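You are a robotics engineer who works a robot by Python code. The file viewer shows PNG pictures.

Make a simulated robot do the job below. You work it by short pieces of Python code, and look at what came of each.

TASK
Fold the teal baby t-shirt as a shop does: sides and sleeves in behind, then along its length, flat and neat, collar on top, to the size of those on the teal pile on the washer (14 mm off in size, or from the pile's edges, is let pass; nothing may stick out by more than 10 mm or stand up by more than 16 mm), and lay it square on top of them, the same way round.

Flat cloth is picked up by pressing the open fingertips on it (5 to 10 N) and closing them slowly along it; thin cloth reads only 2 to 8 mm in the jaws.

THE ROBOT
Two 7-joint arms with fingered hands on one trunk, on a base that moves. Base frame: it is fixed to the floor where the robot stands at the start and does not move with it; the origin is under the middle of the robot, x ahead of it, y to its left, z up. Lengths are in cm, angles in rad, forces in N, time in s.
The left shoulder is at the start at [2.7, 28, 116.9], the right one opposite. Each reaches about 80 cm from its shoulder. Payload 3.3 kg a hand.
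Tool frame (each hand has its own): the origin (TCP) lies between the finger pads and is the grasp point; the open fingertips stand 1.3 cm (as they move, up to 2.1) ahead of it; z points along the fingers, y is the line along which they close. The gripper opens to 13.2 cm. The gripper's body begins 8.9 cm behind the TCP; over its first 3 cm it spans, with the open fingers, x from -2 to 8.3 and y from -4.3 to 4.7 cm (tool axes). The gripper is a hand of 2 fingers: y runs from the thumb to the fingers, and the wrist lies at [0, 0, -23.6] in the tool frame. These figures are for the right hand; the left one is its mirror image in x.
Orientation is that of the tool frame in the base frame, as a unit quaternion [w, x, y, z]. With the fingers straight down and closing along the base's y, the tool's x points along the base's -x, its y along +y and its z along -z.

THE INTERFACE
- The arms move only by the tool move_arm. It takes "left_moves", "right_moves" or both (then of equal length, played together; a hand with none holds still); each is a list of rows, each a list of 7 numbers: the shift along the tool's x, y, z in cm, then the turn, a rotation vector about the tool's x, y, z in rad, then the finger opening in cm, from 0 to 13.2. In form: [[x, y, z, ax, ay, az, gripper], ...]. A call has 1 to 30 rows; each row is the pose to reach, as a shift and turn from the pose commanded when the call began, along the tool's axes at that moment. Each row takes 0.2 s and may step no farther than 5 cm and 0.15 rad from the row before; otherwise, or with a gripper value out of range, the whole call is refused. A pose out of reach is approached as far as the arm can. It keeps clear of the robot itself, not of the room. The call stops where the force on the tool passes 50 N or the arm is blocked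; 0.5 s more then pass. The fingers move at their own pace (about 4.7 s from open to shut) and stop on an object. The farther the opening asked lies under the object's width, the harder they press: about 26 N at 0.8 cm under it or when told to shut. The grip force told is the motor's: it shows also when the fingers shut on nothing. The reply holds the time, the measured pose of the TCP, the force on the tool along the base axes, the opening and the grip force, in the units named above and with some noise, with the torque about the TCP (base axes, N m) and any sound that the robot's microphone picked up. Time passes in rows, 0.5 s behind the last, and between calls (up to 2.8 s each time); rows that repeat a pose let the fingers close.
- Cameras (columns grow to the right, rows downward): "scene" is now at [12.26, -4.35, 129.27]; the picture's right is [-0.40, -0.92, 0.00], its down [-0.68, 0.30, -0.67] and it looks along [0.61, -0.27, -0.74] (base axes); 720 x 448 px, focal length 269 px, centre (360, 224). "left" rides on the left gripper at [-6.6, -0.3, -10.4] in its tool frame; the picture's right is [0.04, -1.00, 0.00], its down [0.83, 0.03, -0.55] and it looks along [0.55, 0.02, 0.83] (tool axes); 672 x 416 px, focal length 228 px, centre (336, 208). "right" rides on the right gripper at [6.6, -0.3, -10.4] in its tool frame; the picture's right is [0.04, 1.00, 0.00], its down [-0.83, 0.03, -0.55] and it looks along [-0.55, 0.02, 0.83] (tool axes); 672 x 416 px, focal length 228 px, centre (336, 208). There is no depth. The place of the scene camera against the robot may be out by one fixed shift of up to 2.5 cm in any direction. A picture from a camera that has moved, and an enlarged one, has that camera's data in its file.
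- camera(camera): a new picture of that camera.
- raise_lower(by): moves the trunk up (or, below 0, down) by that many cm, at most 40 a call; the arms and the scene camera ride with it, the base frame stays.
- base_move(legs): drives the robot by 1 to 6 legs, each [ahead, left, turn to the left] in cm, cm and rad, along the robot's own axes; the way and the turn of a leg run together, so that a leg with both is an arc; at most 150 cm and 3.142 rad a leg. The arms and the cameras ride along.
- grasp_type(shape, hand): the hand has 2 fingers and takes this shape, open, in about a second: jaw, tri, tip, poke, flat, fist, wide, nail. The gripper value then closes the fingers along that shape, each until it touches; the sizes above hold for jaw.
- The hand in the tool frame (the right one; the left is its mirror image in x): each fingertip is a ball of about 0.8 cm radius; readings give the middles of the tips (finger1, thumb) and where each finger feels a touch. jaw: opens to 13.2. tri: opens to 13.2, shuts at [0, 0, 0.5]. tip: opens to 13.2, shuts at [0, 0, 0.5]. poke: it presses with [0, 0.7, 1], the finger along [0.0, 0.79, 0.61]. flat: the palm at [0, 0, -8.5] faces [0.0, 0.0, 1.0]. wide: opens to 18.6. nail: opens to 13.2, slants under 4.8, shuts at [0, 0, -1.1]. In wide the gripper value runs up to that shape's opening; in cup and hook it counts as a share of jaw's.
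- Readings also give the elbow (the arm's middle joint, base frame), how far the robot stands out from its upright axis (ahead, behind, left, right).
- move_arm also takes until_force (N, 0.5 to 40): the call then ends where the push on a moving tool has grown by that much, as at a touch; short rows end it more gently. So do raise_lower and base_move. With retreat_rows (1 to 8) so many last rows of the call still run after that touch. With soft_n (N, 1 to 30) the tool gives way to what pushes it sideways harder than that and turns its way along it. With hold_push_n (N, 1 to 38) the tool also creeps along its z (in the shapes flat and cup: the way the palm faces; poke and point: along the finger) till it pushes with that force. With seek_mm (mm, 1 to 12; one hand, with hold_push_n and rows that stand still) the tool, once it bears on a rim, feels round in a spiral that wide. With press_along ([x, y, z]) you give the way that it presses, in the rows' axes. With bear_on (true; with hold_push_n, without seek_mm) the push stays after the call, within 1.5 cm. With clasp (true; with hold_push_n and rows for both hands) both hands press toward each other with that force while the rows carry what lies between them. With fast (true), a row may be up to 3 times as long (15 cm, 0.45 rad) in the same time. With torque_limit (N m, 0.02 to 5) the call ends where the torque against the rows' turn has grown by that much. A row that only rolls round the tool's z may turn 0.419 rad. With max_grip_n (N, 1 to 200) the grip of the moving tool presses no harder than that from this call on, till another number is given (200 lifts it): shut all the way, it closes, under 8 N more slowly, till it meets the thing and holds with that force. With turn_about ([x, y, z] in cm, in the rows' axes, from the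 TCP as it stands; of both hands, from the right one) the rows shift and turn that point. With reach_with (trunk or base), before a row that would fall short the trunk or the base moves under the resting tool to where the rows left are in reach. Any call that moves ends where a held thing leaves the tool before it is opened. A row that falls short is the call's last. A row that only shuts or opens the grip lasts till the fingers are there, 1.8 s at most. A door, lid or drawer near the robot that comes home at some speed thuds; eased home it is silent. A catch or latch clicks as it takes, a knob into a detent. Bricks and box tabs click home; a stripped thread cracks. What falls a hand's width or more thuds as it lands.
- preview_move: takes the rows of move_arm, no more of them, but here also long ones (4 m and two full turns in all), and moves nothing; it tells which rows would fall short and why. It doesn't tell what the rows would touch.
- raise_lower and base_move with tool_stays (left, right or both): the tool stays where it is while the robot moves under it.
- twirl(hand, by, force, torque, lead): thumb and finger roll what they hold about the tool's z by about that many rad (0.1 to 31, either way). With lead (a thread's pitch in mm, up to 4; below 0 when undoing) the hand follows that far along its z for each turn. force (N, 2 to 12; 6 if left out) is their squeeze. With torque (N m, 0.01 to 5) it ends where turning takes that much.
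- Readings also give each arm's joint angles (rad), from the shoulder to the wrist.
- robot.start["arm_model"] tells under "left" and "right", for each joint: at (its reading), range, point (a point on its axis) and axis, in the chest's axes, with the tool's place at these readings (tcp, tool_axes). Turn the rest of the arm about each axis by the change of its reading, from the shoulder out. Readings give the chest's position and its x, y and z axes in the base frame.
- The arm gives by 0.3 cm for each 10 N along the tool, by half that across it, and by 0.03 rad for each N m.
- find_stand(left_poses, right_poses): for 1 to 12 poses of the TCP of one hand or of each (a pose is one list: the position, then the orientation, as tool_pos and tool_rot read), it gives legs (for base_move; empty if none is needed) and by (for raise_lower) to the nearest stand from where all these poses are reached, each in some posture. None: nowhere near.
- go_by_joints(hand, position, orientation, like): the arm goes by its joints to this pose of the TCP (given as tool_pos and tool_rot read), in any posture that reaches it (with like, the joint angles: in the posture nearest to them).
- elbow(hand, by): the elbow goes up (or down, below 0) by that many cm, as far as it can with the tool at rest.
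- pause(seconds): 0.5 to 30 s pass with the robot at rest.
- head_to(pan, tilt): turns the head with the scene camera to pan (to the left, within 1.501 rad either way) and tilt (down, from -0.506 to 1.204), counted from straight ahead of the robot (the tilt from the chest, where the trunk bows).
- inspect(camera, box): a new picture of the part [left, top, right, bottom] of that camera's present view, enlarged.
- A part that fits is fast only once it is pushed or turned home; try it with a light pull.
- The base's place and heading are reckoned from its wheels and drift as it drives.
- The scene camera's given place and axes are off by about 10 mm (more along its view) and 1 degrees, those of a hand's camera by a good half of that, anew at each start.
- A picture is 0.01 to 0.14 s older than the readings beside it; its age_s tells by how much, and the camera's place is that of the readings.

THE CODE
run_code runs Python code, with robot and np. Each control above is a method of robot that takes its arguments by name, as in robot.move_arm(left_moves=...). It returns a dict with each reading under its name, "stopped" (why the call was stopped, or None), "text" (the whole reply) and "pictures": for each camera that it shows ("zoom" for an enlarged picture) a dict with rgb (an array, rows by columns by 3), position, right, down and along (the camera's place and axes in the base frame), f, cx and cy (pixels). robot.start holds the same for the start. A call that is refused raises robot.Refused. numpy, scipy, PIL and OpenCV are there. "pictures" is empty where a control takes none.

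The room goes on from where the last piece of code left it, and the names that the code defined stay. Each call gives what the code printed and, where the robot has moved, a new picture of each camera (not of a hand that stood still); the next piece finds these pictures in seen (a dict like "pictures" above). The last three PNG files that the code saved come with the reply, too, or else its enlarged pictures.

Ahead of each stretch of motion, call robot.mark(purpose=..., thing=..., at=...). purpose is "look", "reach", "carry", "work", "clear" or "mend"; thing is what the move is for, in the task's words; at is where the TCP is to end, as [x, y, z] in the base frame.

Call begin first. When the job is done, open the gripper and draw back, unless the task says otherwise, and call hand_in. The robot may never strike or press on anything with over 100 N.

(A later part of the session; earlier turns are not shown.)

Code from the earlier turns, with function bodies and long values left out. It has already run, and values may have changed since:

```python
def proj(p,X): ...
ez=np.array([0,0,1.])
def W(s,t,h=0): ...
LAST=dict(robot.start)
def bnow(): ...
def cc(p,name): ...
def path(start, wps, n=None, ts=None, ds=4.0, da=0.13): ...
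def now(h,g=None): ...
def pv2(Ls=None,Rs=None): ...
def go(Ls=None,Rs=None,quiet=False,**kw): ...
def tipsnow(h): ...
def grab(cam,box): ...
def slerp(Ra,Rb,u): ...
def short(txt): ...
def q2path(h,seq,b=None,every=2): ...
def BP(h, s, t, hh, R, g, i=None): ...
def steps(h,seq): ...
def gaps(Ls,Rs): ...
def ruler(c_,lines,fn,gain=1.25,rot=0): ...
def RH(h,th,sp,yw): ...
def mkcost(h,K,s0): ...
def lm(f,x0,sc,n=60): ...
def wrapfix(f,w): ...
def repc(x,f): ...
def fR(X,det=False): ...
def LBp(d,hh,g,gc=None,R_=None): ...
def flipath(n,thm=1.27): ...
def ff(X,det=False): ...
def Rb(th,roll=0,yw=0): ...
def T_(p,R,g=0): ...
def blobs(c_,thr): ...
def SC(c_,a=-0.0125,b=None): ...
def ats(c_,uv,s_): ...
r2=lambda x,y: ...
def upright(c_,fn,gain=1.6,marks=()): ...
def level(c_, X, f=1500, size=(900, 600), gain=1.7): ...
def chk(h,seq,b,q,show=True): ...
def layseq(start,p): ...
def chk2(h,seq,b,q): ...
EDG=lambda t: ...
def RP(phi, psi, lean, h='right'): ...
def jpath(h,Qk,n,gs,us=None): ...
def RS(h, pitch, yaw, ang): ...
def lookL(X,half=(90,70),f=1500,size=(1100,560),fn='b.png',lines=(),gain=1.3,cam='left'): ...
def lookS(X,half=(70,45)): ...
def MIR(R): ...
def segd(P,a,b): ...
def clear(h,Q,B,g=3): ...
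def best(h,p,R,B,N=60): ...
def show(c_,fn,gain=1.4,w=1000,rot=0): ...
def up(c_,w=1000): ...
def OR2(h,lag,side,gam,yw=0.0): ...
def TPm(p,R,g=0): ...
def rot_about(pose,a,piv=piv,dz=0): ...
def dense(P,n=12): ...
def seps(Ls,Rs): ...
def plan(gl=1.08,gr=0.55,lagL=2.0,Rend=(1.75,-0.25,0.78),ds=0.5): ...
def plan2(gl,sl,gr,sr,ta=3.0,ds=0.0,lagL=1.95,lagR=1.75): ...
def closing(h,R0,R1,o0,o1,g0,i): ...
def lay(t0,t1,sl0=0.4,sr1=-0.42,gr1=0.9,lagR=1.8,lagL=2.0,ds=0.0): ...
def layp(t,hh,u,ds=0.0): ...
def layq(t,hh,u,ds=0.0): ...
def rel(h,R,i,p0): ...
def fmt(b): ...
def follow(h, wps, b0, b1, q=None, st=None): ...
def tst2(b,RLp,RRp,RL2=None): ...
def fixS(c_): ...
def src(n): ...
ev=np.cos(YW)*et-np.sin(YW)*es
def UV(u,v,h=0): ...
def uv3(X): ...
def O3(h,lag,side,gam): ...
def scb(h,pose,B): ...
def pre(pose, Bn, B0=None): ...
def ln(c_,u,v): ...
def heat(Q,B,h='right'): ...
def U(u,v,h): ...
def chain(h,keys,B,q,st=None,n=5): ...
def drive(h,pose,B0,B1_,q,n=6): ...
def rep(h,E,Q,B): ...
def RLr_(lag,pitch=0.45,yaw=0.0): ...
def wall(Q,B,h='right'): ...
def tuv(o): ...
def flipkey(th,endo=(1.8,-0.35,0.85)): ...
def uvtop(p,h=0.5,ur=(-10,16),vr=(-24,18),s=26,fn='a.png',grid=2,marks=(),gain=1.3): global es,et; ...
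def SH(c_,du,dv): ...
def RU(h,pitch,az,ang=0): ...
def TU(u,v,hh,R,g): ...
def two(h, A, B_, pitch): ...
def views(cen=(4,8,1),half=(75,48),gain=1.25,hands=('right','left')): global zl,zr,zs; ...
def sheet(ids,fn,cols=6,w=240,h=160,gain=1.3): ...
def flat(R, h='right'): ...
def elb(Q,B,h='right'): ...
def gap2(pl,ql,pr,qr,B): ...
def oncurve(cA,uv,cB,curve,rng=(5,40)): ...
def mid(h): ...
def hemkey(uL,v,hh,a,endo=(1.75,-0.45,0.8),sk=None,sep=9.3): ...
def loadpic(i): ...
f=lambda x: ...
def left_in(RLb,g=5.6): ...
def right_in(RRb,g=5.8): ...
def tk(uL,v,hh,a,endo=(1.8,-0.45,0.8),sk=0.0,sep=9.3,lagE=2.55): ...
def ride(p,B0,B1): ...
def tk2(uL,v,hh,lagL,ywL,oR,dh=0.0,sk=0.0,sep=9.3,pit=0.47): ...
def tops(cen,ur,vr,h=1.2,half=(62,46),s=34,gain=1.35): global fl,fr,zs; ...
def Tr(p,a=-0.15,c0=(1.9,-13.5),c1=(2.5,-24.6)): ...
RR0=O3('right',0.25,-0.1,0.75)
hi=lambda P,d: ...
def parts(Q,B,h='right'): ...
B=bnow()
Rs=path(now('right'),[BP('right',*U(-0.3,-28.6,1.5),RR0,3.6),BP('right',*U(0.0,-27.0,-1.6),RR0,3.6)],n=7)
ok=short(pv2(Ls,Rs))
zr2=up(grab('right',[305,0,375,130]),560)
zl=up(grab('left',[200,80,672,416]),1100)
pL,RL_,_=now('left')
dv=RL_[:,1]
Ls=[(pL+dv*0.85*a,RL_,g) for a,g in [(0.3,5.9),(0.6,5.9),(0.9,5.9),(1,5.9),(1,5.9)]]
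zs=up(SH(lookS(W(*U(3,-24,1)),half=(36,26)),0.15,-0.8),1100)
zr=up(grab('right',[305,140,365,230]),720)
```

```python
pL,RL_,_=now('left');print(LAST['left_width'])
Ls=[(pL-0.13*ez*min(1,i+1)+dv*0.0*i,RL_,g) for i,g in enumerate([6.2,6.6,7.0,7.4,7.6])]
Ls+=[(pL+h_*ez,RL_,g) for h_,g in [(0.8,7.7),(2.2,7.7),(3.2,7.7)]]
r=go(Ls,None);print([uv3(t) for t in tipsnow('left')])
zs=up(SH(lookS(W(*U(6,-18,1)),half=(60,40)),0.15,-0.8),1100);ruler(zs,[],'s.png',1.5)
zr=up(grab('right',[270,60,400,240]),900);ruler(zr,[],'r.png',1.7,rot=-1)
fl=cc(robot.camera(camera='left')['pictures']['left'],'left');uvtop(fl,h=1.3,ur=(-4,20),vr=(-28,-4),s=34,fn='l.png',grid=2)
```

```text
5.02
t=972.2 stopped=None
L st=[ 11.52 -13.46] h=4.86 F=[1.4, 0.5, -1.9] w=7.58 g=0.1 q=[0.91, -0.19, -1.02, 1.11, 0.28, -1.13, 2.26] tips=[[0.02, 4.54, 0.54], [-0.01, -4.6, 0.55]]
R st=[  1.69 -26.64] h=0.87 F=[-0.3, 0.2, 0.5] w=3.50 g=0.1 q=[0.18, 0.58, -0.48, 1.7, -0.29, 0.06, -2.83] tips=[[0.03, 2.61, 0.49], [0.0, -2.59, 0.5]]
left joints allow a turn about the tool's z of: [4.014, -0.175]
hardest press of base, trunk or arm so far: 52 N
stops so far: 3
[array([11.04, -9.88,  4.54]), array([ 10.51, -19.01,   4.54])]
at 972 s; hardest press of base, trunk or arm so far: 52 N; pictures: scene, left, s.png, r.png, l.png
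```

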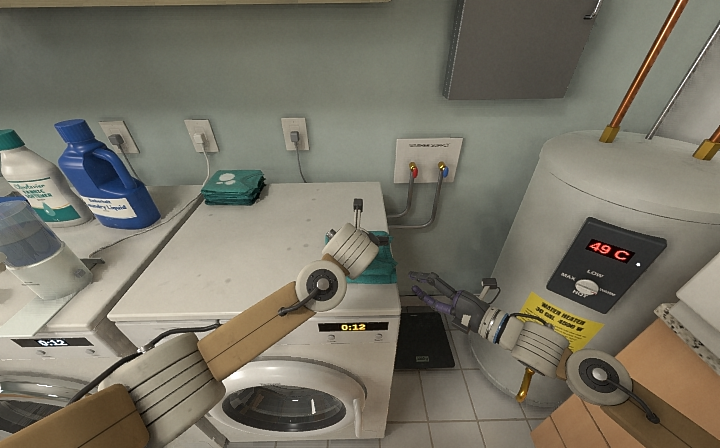

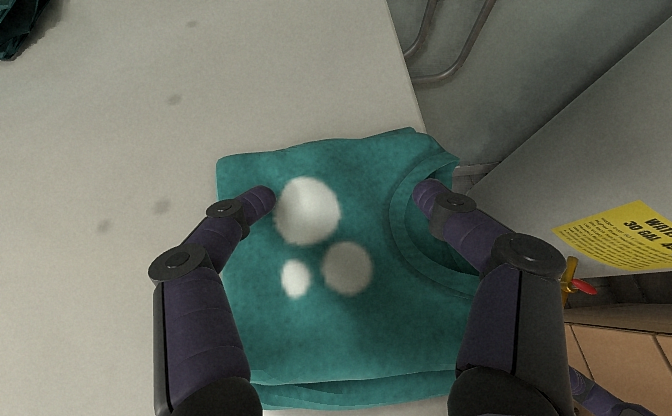

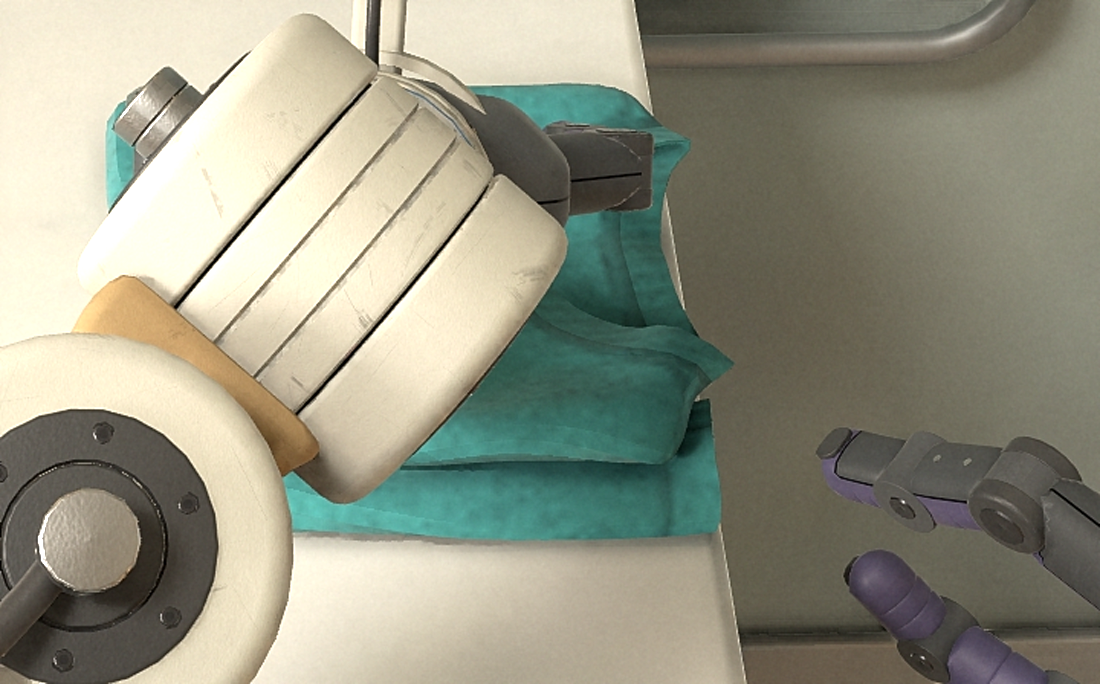

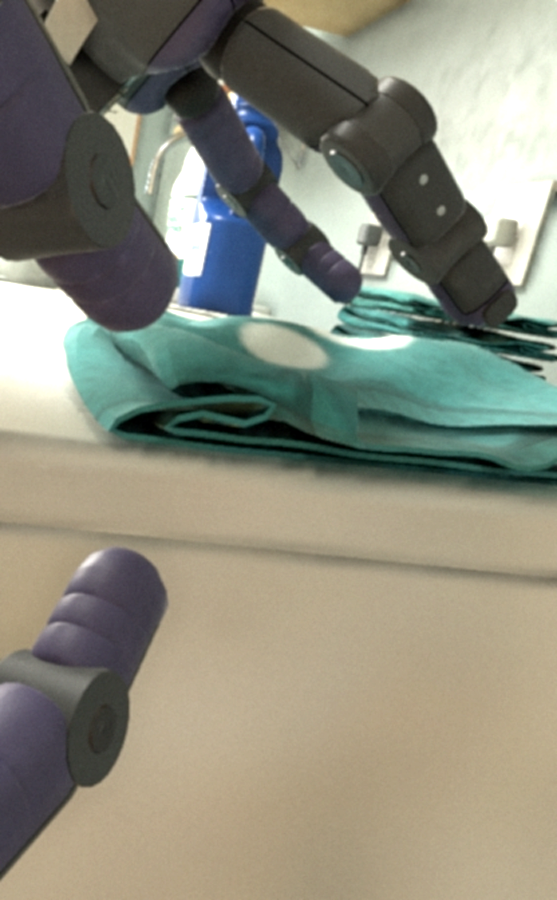

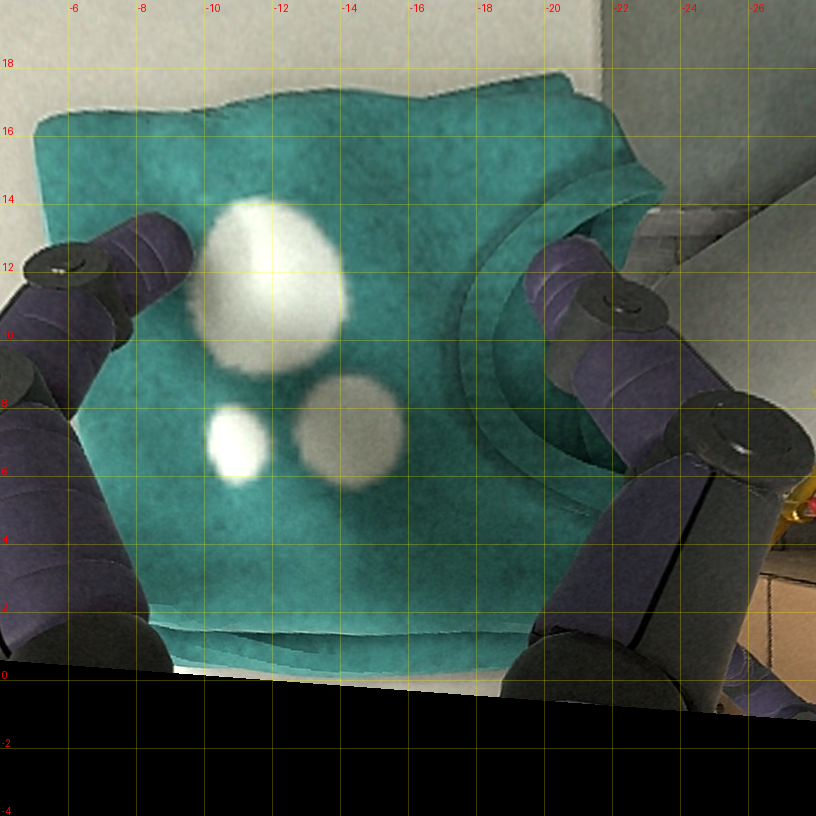

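```python
RLp=RLr_(1.55,0.7,0.1)
Ls=path(now('left'),[TU(10.6,-14.5,5.0,slerp(RL_,RLp,0.5),1.3)],n=4)+[TU(10.6,-15.0,4.2,RLp,0),TU(10.6,-15.3,3.0,RLp,0),TU(10.6,-15.4,2.0,RLp,0),TU(10.6,-15.4,1.5,RLp,0)]
Ls+=[TU(10.6,v_,1.42,RLp,0) for v_ in (-15.5,-16.1,-16.9,-17.5,-17.7)]
ok=short(pv2(Ls,None));print(ok,gaps(Ls,[now('right')]*len(Ls))[0].min());assert ok=='every row is in reach'
robot.mark(purpose='carry',thing='teal baby t-shirt (slide its hem over the edge)',at=[float(x) for x in Ls[-1][0]])
r=go(Ls,None);print([uv3(t) for t in tipsnow('left')])
zs=up(SH(lookS(W(*U(3,-24,1)),half=(36,26)),0.15,-0.8),1100);ruler(zs,[],'s.png',1.5)
zr=up(grab('right',[295,120,375,230]),880);ruler(zr,[],'r.png',1.7,rot=-1)
```

```text
[('left', '11, 12, 13', " meet the robot's body")] 4.8
Traceback (most recent call last):
  File "code614", line 4, in <module>
    ok=short(pv2(Ls,None));print(ok,gaps(Ls,[now('right')]*len(Ls))[0].min());assert ok=='every row is in reach'
                                                                                     ^^^^^^^^^^^^^^^^^^^^^^^^^^^
AssertionError
at 972 s; hardest press of base, trunk or arm so far: 52 N; pictures: scene
```

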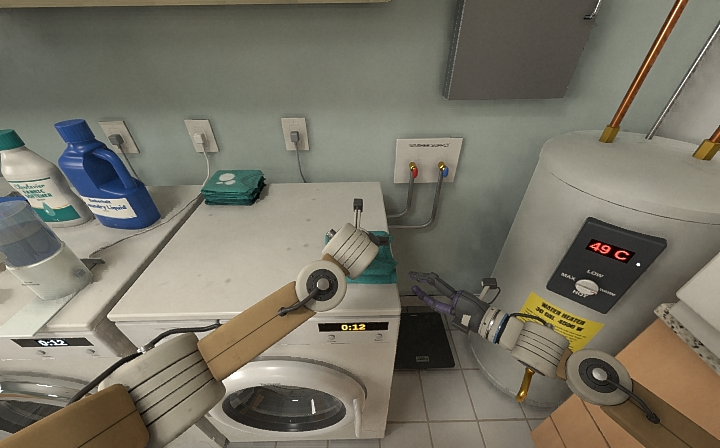

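```python
RLp=RLr_(1.5,0.68,-0.35)
Ls=path(now('left'),[TU(10.6,-14.5,5.0,slerp(RL_,RLp,0.8),1.3)],n=4)+[TU(10.6,-15.0,4.2,RLp,0),TU(10.6,-15.3,3.0,RLp,0),TU(10.6,-15.4,2.0,RLp,0),TU(10.6,-15.4,1.5,RLp,0)]
Ls+=[TU(10.6,v_,1.42,RLp,0) for v_ in (-15.5,-16.1,-16.9,-17.5,-17.7)]
ok=short(pv2(Ls,None));print(ok,gaps(Ls,[now('right')]*len(Ls))[0].min(),steps('left',Ls),q2path('left',Ls)[-1].round(2));assert ok=='every row is in reach'
robot.mark(purpose='carry',thing='teal baby t-shirt (slide its hem over the edge)',at=[float(x) for x in Ls[-1][0]])
r=go(Ls,None);print([uv3(t) for t in tipsnow('left')])
zs=up(SH(lookS(W(*U(3,-24,1)),half=(36,26)),0.15,-0.8),1100);ruler(zs,[],'s.png',1.5)
zr=up(grab('right',[295,120,375,230]),880);ruler(zr,[],'r.png',1.7,rot=-1)
```

```text
every row is in reach 6.8 (np.float64(1.24), np.float64(0.085)) [ 0.86 -0.22 -0.7   0.98 -0.19 -0.87  2.02]
t=975.0 stopped=None
L st=[ 11.74 -16.58] h=1.86 F=[1.4, 1.5, 2.6] w=0.00 g=18.3 q=[0.85, -0.2, -0.69, 1.04, -0.2, -0.89, 2.02] tips=[[0.02, 0.74, 0.69], [0.02, -0.25, 0.47]]
R st=[  1.68 -26.63] h=0.88 F=[-0.3, 0.2, 0.4] w=3.50 g=0.2 q=[0.18, 0.58, -0.48, 1.7, -0.29, 0.06, -2.83] tips=[[0.03, 2.61, 0.49], [0.0, -2.59, 0.5]]
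left joints allow a turn about the tool's z of: [4.538, -0.175]
hardest press of base, trunk or arm so far: 52 N
stops so far: 3
[array([ 11.11, -17.08,   1.46]), array([ 10.5 , -17.89,   1.54])]
at 975 s; hardest press of base, trunk or arm so far: 52 N; pictures: scene, left, s.png, r.png
```

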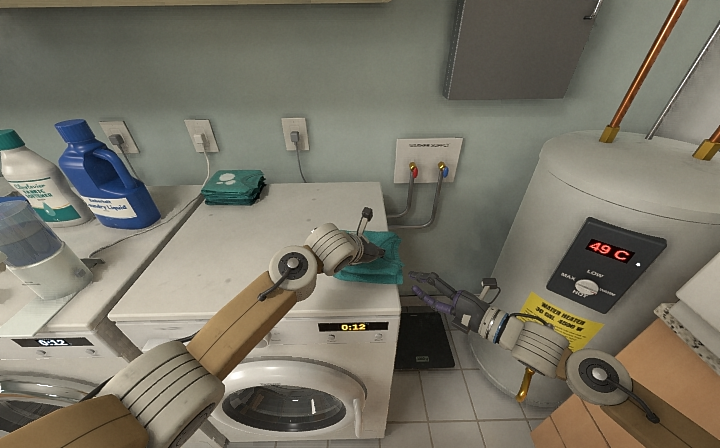

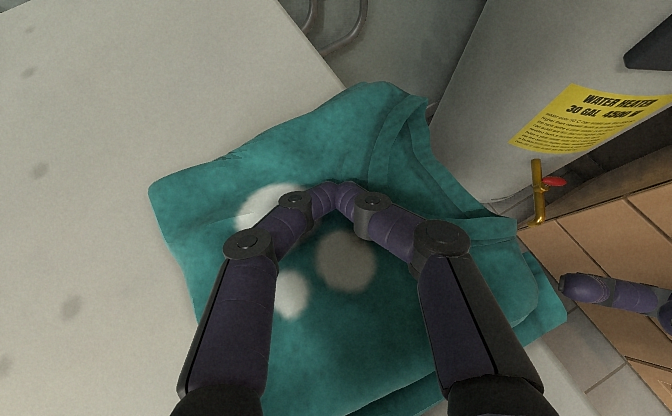

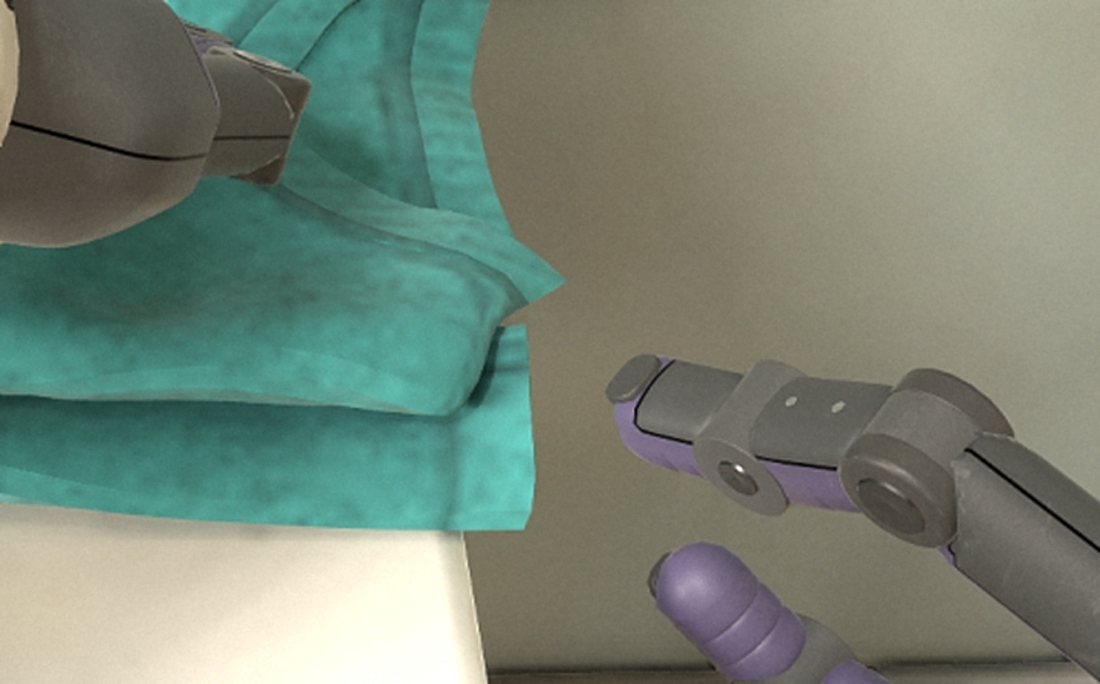

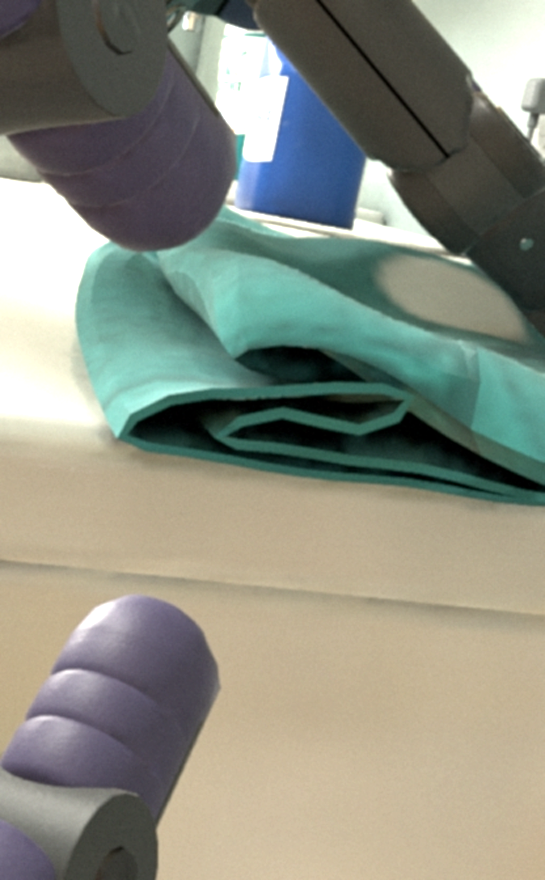

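```python
zl=up(grab('left',[470,180,672,380]),1000);ruler(zl,[[t] for t in tipsnow('right')],'l.png',1.7)
ruler(zs,[[t] for t in tipsnow('right')],'s.png',1.5)
print([proj(zs,t).round() for t in tipsnow('right')],[proj(zr,t).round() for t in tipsnow('right')],[proj(zl,t).round() for t in tipsnow('right')])
rr=lambda x,y,z=None:((zr if z is None else z),y,(zr if z is None else z)['rgb'].shape[0]-1-x)
print('flap corner',tuv([(zs,526,325),rr(413,398)]),'nose',tuv([(zs,524,529),rr(117,437)]))
```

```text
[array([694., 594.]), array([651., 418.])] [array([678., 393.]), array([183., 380.])] [array([698., 330.]), array([1033.,  439.])]
flap corner (array([  3.45, -24.29,   1.23]), array([0.06, 0.06])) nose (array([ -0.16, -23.94,   0.14]), array([0.06, 0.06]))
at 975 s; hardest press of base, trunk or arm so far: 52 N; pictures: l.png, s.png
```

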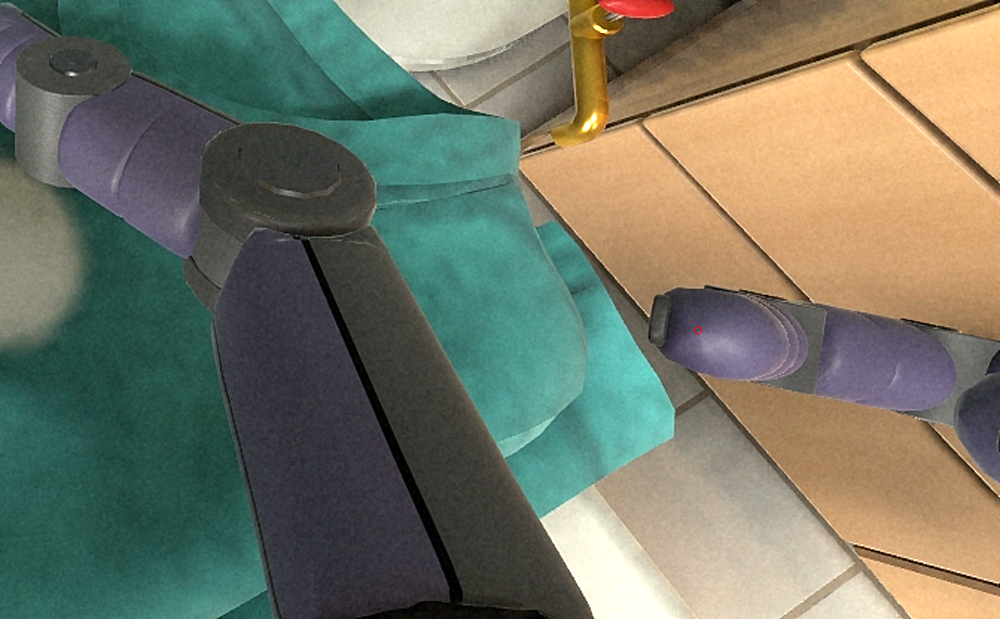

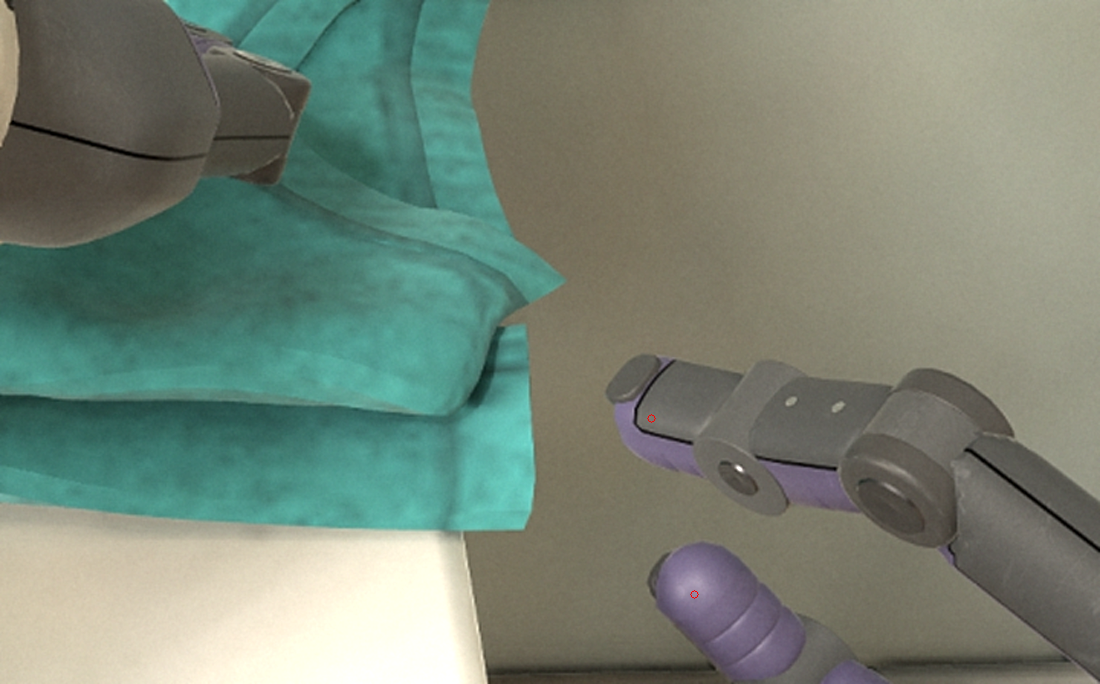

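```python
RRf=O3('right',0.1,-0.1,0.6)
wl=[(1.3,-25.8,-1.1),(2.15,-24.85,-0.45),(2.3,-24.65,0.15),(2.3,-24.5,0.65),(2.3,-24.25,1.05),(2.3,-23.95,1.3)]
gs=[3.4,3.0,2.8,2.6,2.5,2.4]
Rs=[BP('right',*U(*w),slerp(RR0,RRf,min(1,(i+1)/2)),g) for i,(w,g) in enumerate(zip(wl,gs))]
Rs=path(now('right'),[Rs[0]],n=2)+Rs[1:]
ok=short(pv2(None,Rs));print(ok,gaps([now('left',0)]*len(Rs),Rs)[0].min(),wall(q2path('right',Rs),B).min(),steps('right',Rs));assert ok=='every row is in reach'
robot.mark(purpose='work',thing='teal baby t-shirt (pinch the corner of the near flap)',at=[float(x) for x in Rs[-1][0]])
r=go(None,Rs);print([uv3(t) for t in tipsnow('right')])
def look3(cen=(3,-24,1.5),rb=(270,130,400,270),lb=(440,140,672,380)):
    global zs,zr,zl
    zs=up(SH(lookS(W(*U(*cen)),half=(36,26)),0.15,-0.68),1100);ruler(zs,[],'s.png',1.5)
    zr=up(grab('right',list(rb)),1000);ruler(zr,[],'r.png',1.7,rot=-1)
    zl=up(grab('left',list(lb)),1000);ruler(zl,[],'l.png',1.7)
look3()
```

```text
every row is in reach 3.6 7.799999999999997 (np.float64(1.25), np.float64(0.101))
t=976.8 stopped=None
L st=[ 11.75 -16.6 ] h=1.86 F=[1.9, 1.1, 2.4] w=0.00 g=17.8 q=[0.84, -0.2, -0.69, 1.04, -0.2, -0.89, 2.02] tips=[[0.02, 0.74, 0.69], [0.02, -0.25, 0.47]]
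R st=[  3.92 -23.92] h=3.26 F=[-0.3, 0.1, 0.3] w=2.45 g=0.1 q=[0.39, 0.53, -0.53, 1.48, -0.44, 0.28, -2.73] tips=[[-0.01, 2.09, 0.46], [-0.06, -2.11, 0.38]]
right joints allow a turn about the tool's z of: [6.283, -1.222]
hardest press of base, trunk or arm so far: 52 N
stops so far: 3
[array([  2.34, -24.  ,   1.18]), array([  1.83, -23.61,   5.33])]
at 977 s; hardest press of base, trunk or arm so far: 52 N; pictures: scene, right, s.png, r.png, l.png
```

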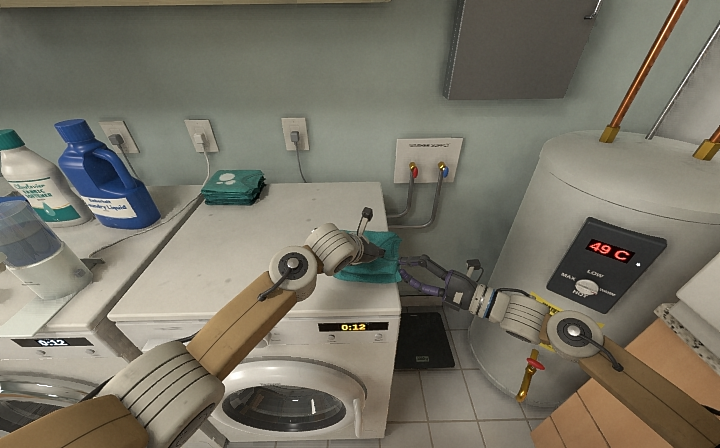

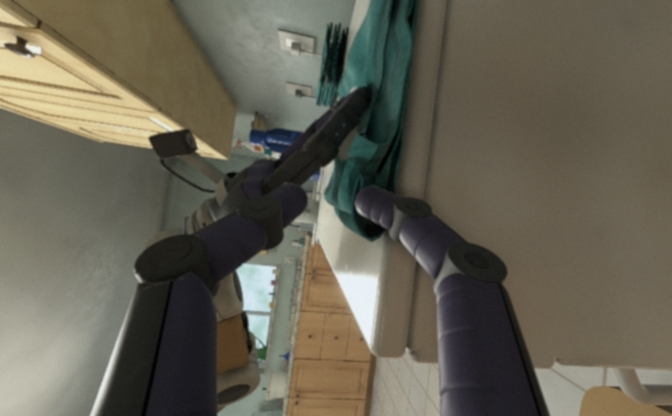

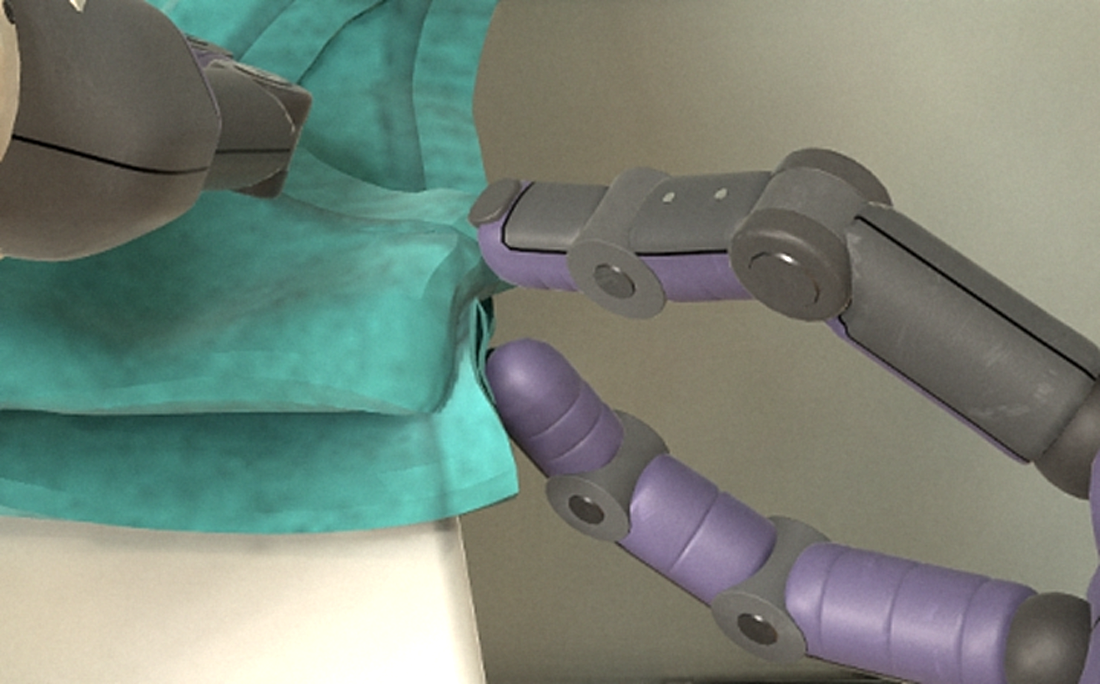

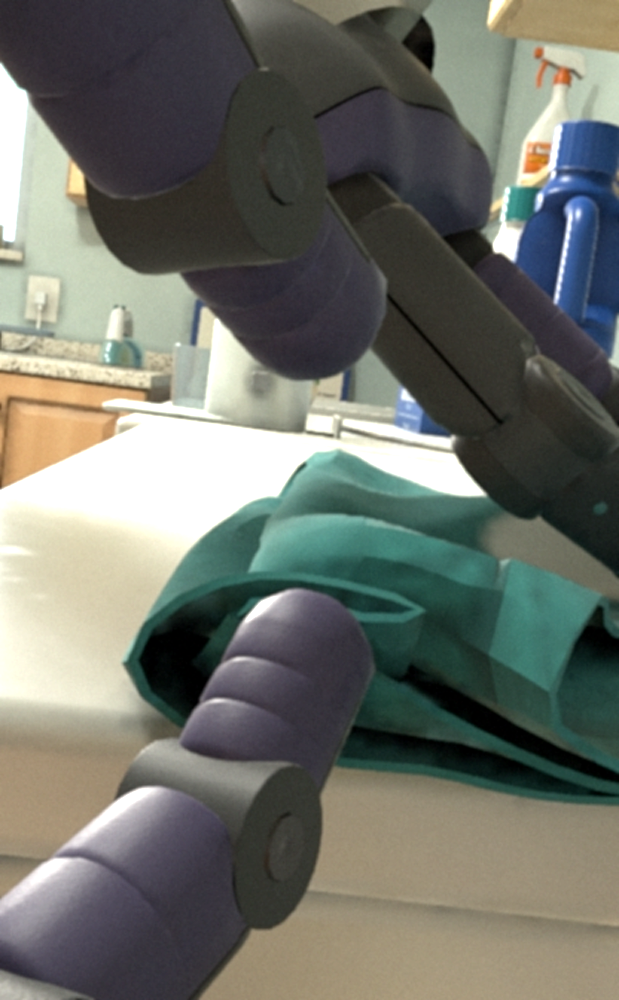

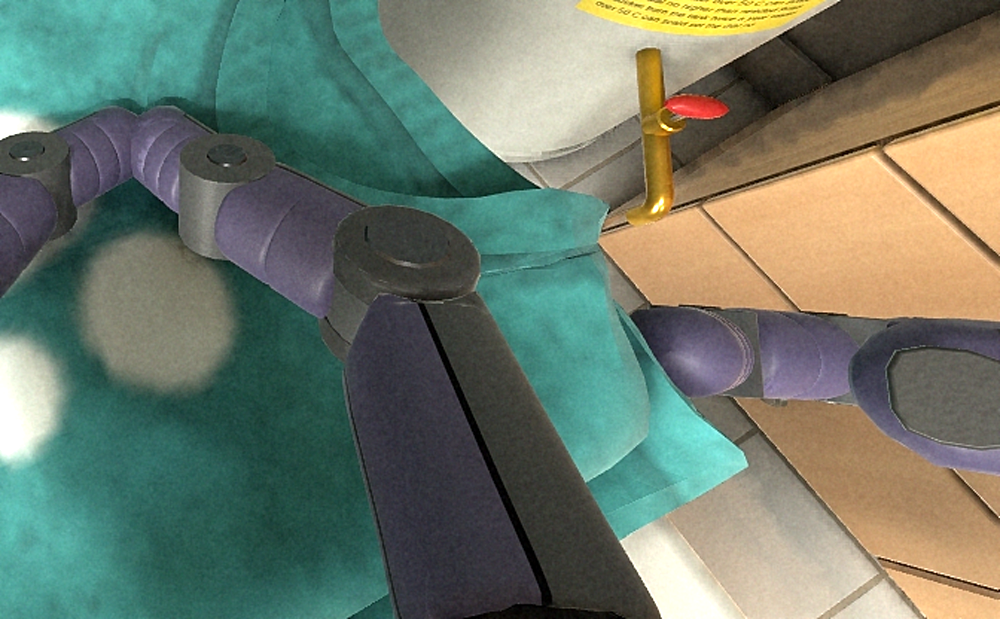

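```python
wl=[(2.3,-24.35,0.9),(2.35,-24.8,0.3),(2.7,-25.5,-0.5),(3.6,-25.9,-1.1),(4.4,-25.7,-1.2)]
Rs=[BP('right',*U(*w),RRf,g) for w,g in zip(wl,[2.5,2.6,2.9,3.0,3.0])]
robot.mark(purpose='reach',thing='teal baby t-shirt (near neck point)',at=[float(x) for x in Rs[-1][0]])
r=go(None,Rs);print([uv3(t) for t in tipsnow('right')]);look3(cen=(4,-24,1.2),rb=(270,130,400,290))
```

```text
t=978.2 stopped=None
L st=[ 11.75 -16.6 ] h=1.86 F=[1.7, 1.2, 2.2] w=0.00 g=17.6 q=[0.84, -0.2, -0.69, 1.04, -0.2, -0.9, 2.02] tips=[[0.02, 0.74, 0.69], [0.02, -0.25, 0.47]]
R st=[  6.   -25.45] h=1.05 F=[-0.9, 0.3, 0.1] w=3.02 g=0.0 q=[0.46, 0.52, -0.57, 1.28, -0.45, 0.43, -2.77] tips=[[0.0, 2.29, 0.53], [-0.02, -2.4, 0.4]]
right joints allow a turn about the tool's z of: [6.283, -1.396]
hardest press of base, trunk or arm so far: 52 N
stops so far: 3
[array([  4.35, -25.63,  -1.23]), array([  3.79, -25.3 ,   3.42])]
at 978 s; hardest press of base, trunk or arm so far: 52 N; pictures: scene, right, s.png, r.png, l.png
```

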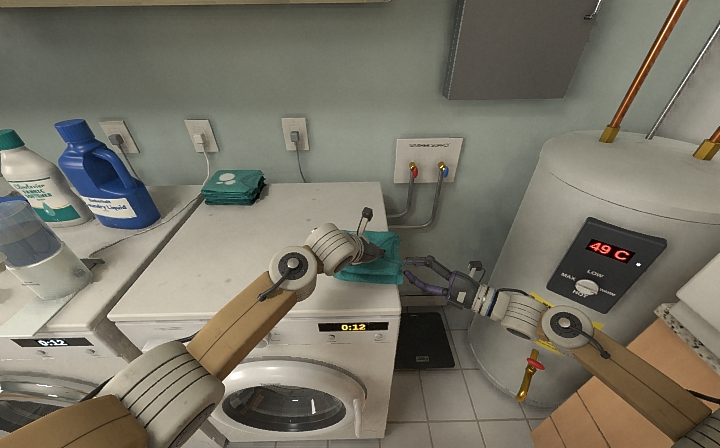

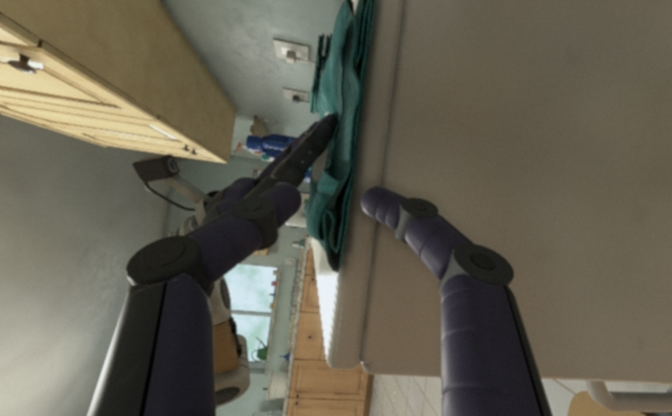

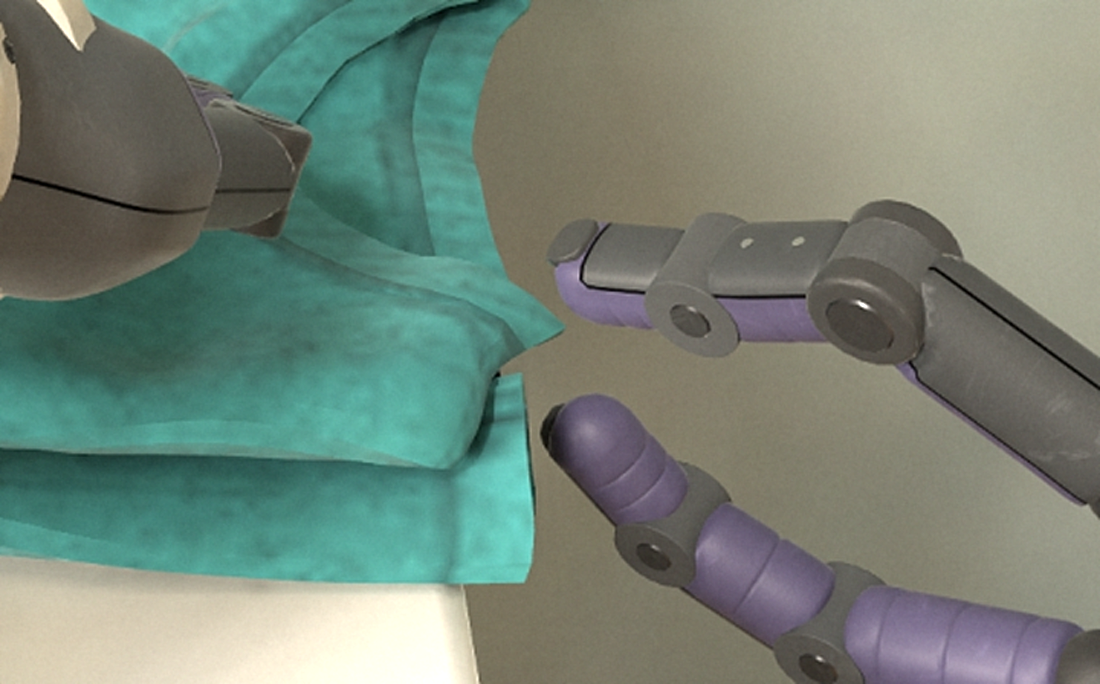

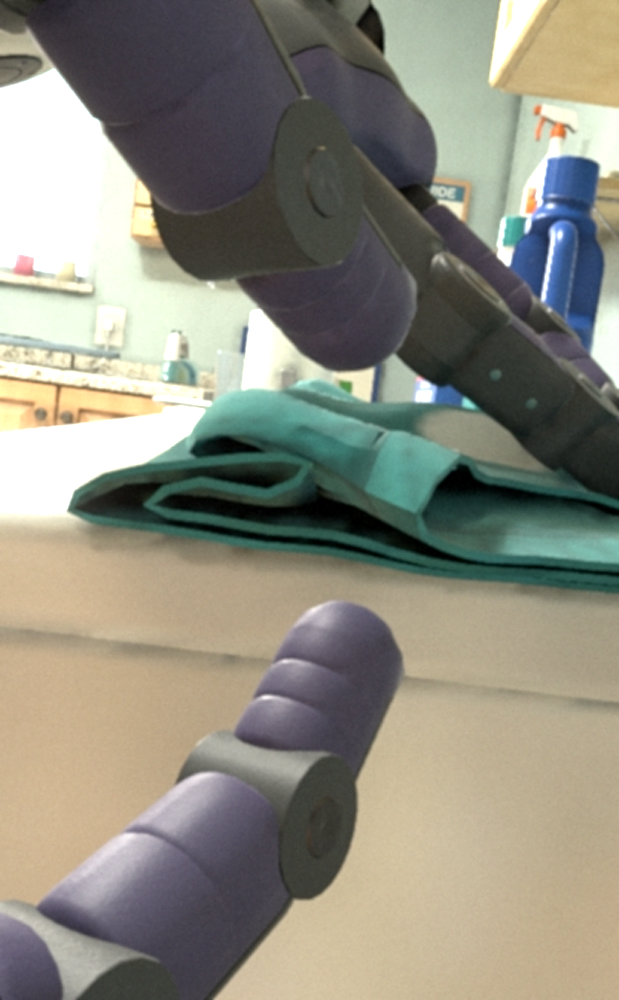

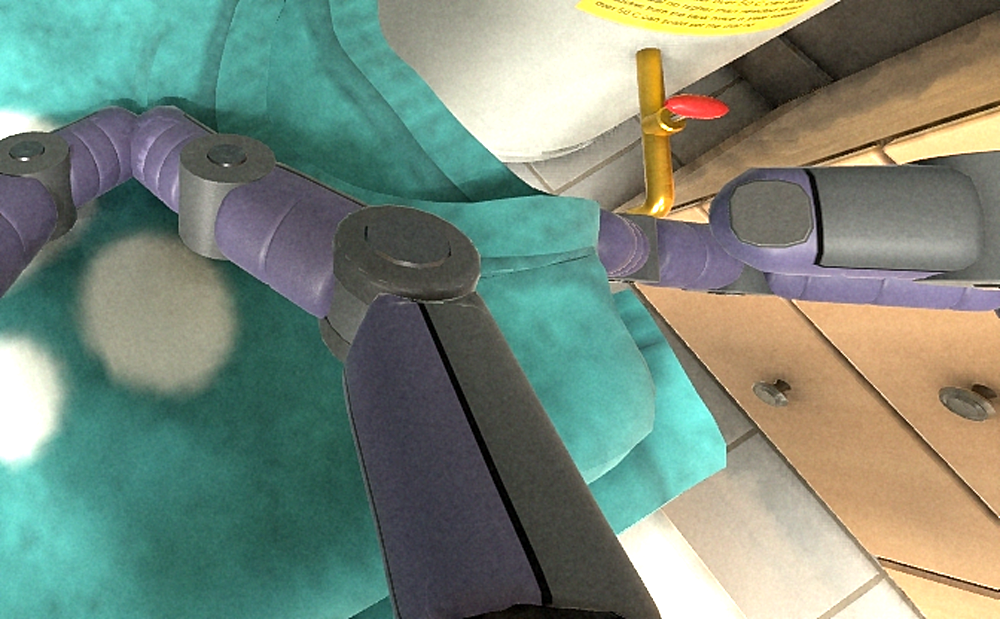

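```python
print('neck',tuv([(zs,564,331),rr(418,515),(zl,598,208)]),'flap',tuv([(zs,521,373),rr(313,466),(zl,632,287)]),'nose',tuv([(zs,526,581),rr(70,510),(zl,725,468)]))
print('rib/shoulder',tuv([(zs,523,350),rr(367,493),(zl,597,252)]))
print([proj(zs,t).round() for t in tipsnow('right')],[proj(zl,t).round() for t in tipsnow('right')],[(zr['rgb'].shape[0]-proj(zr,t)[1].round(),proj(zr,t)[0].round()) for t in tipsnow('right')])
```

```text
neck (array([  5.01, -25.1 ,   0.84]), array([0.04, 0.05, 0.06])) flap (array([  3.54, -24.17,   1.3 ]), array([0.09, 0.07, 0.09])) nose (array([ -0.09, -23.96,   0.16]), array([0.11, 0.09, 0.14]))
rib/shoulder (array([  4.35, -24.31,   1.02]), array([0.07, 0.07, 0.08]))
[array([591., 440.]), array([600., 278.])] [array([575., 241.]), array([765., 224.])] [(np.float64(350.0), np.float64(661.0)), (np.float64(355.0), np.float64(312.0))]
at 978 s; hardest press of base, trunk or arm so far: 52 N; pictures: none, as the robot has not moved
```

```python
RRn=O3('right',0.25,-0.05,0.6)
wp=[(4.8,-25.3,-1.1,2.9,2.8),(5.0,-25.0,-0.8,2.5,2.35),(5.05,-24.9,-0.5,2.05,1.9),(5.05,-24.85,-0.25,1.6,1.4),(5.05,-24.8,-0.05,1.15,0),(5.05,-24.8,0.1,0.7,0),(5.05,-24.8,0.2,0.35,0),(5.05,-24.8,0.25,0.2,0),(5.05,-24.8,0.25,0.2,0)]
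Rs=[BP('right',*U(u_,v_,h_),slerp(RRf,RRn,min(1,(i+1)/2)),ge)[:2]+(gc,) for i,(u_,v_,h_,ge,gc) in enumerate(wp)]
ok=short(pv2(None,Rs));print(ok,gaps([now('left',0)]*len(Rs),Rs)[0].min());assert ok=='every row is in reach'
robot.mark(purpose='work',thing='teal baby t-shirt (pinch the near neck point)',at=[float(x) for x in Rs[-1][0]])
r=go(None,Rs,max_grip_n=18);print([uv3(t) for t in tipsnow('right')]);look3(cen=(4,-24,1.2),rb=(270,130,400,290))
```

```text
every row is in reach 3.6
t=981.5 stopped=None
L st=[ 11.75 -16.6 ] h=1.86 F=[1.8, 1.2, 2.5] w=0.00 g=17.9 q=[0.84, -0.2, -0.69, 1.04, -0.2, -0.9, 2.02] tips=[[0.02, 0.74, 0.69], [0.02, -0.25, 0.47]]
R st=[  6.94 -24.43] h=1.15 F=[-0.4, 0.2, 0.3] w=0.00 g=17.9 q=[0.52, 0.55, -0.6, 1.39, -0.5, 0.18, -2.72] tips=[[-0.03, 0.67, 0.76], [-0.01, -0.81, 0.56]]
right joints allow a turn about the tool's z of: [6.283, -1.222]
hardest press of base, trunk or arm so far: 52 N
stops so far: 3
[array([  5.28, -24.48,   0.36]), array([  5.11, -24.27,   1.83])]
at 982 s; hardest press of base, trunk or arm so far: 52 N; pictures: scene, right, s.png, r.png, l.png
```

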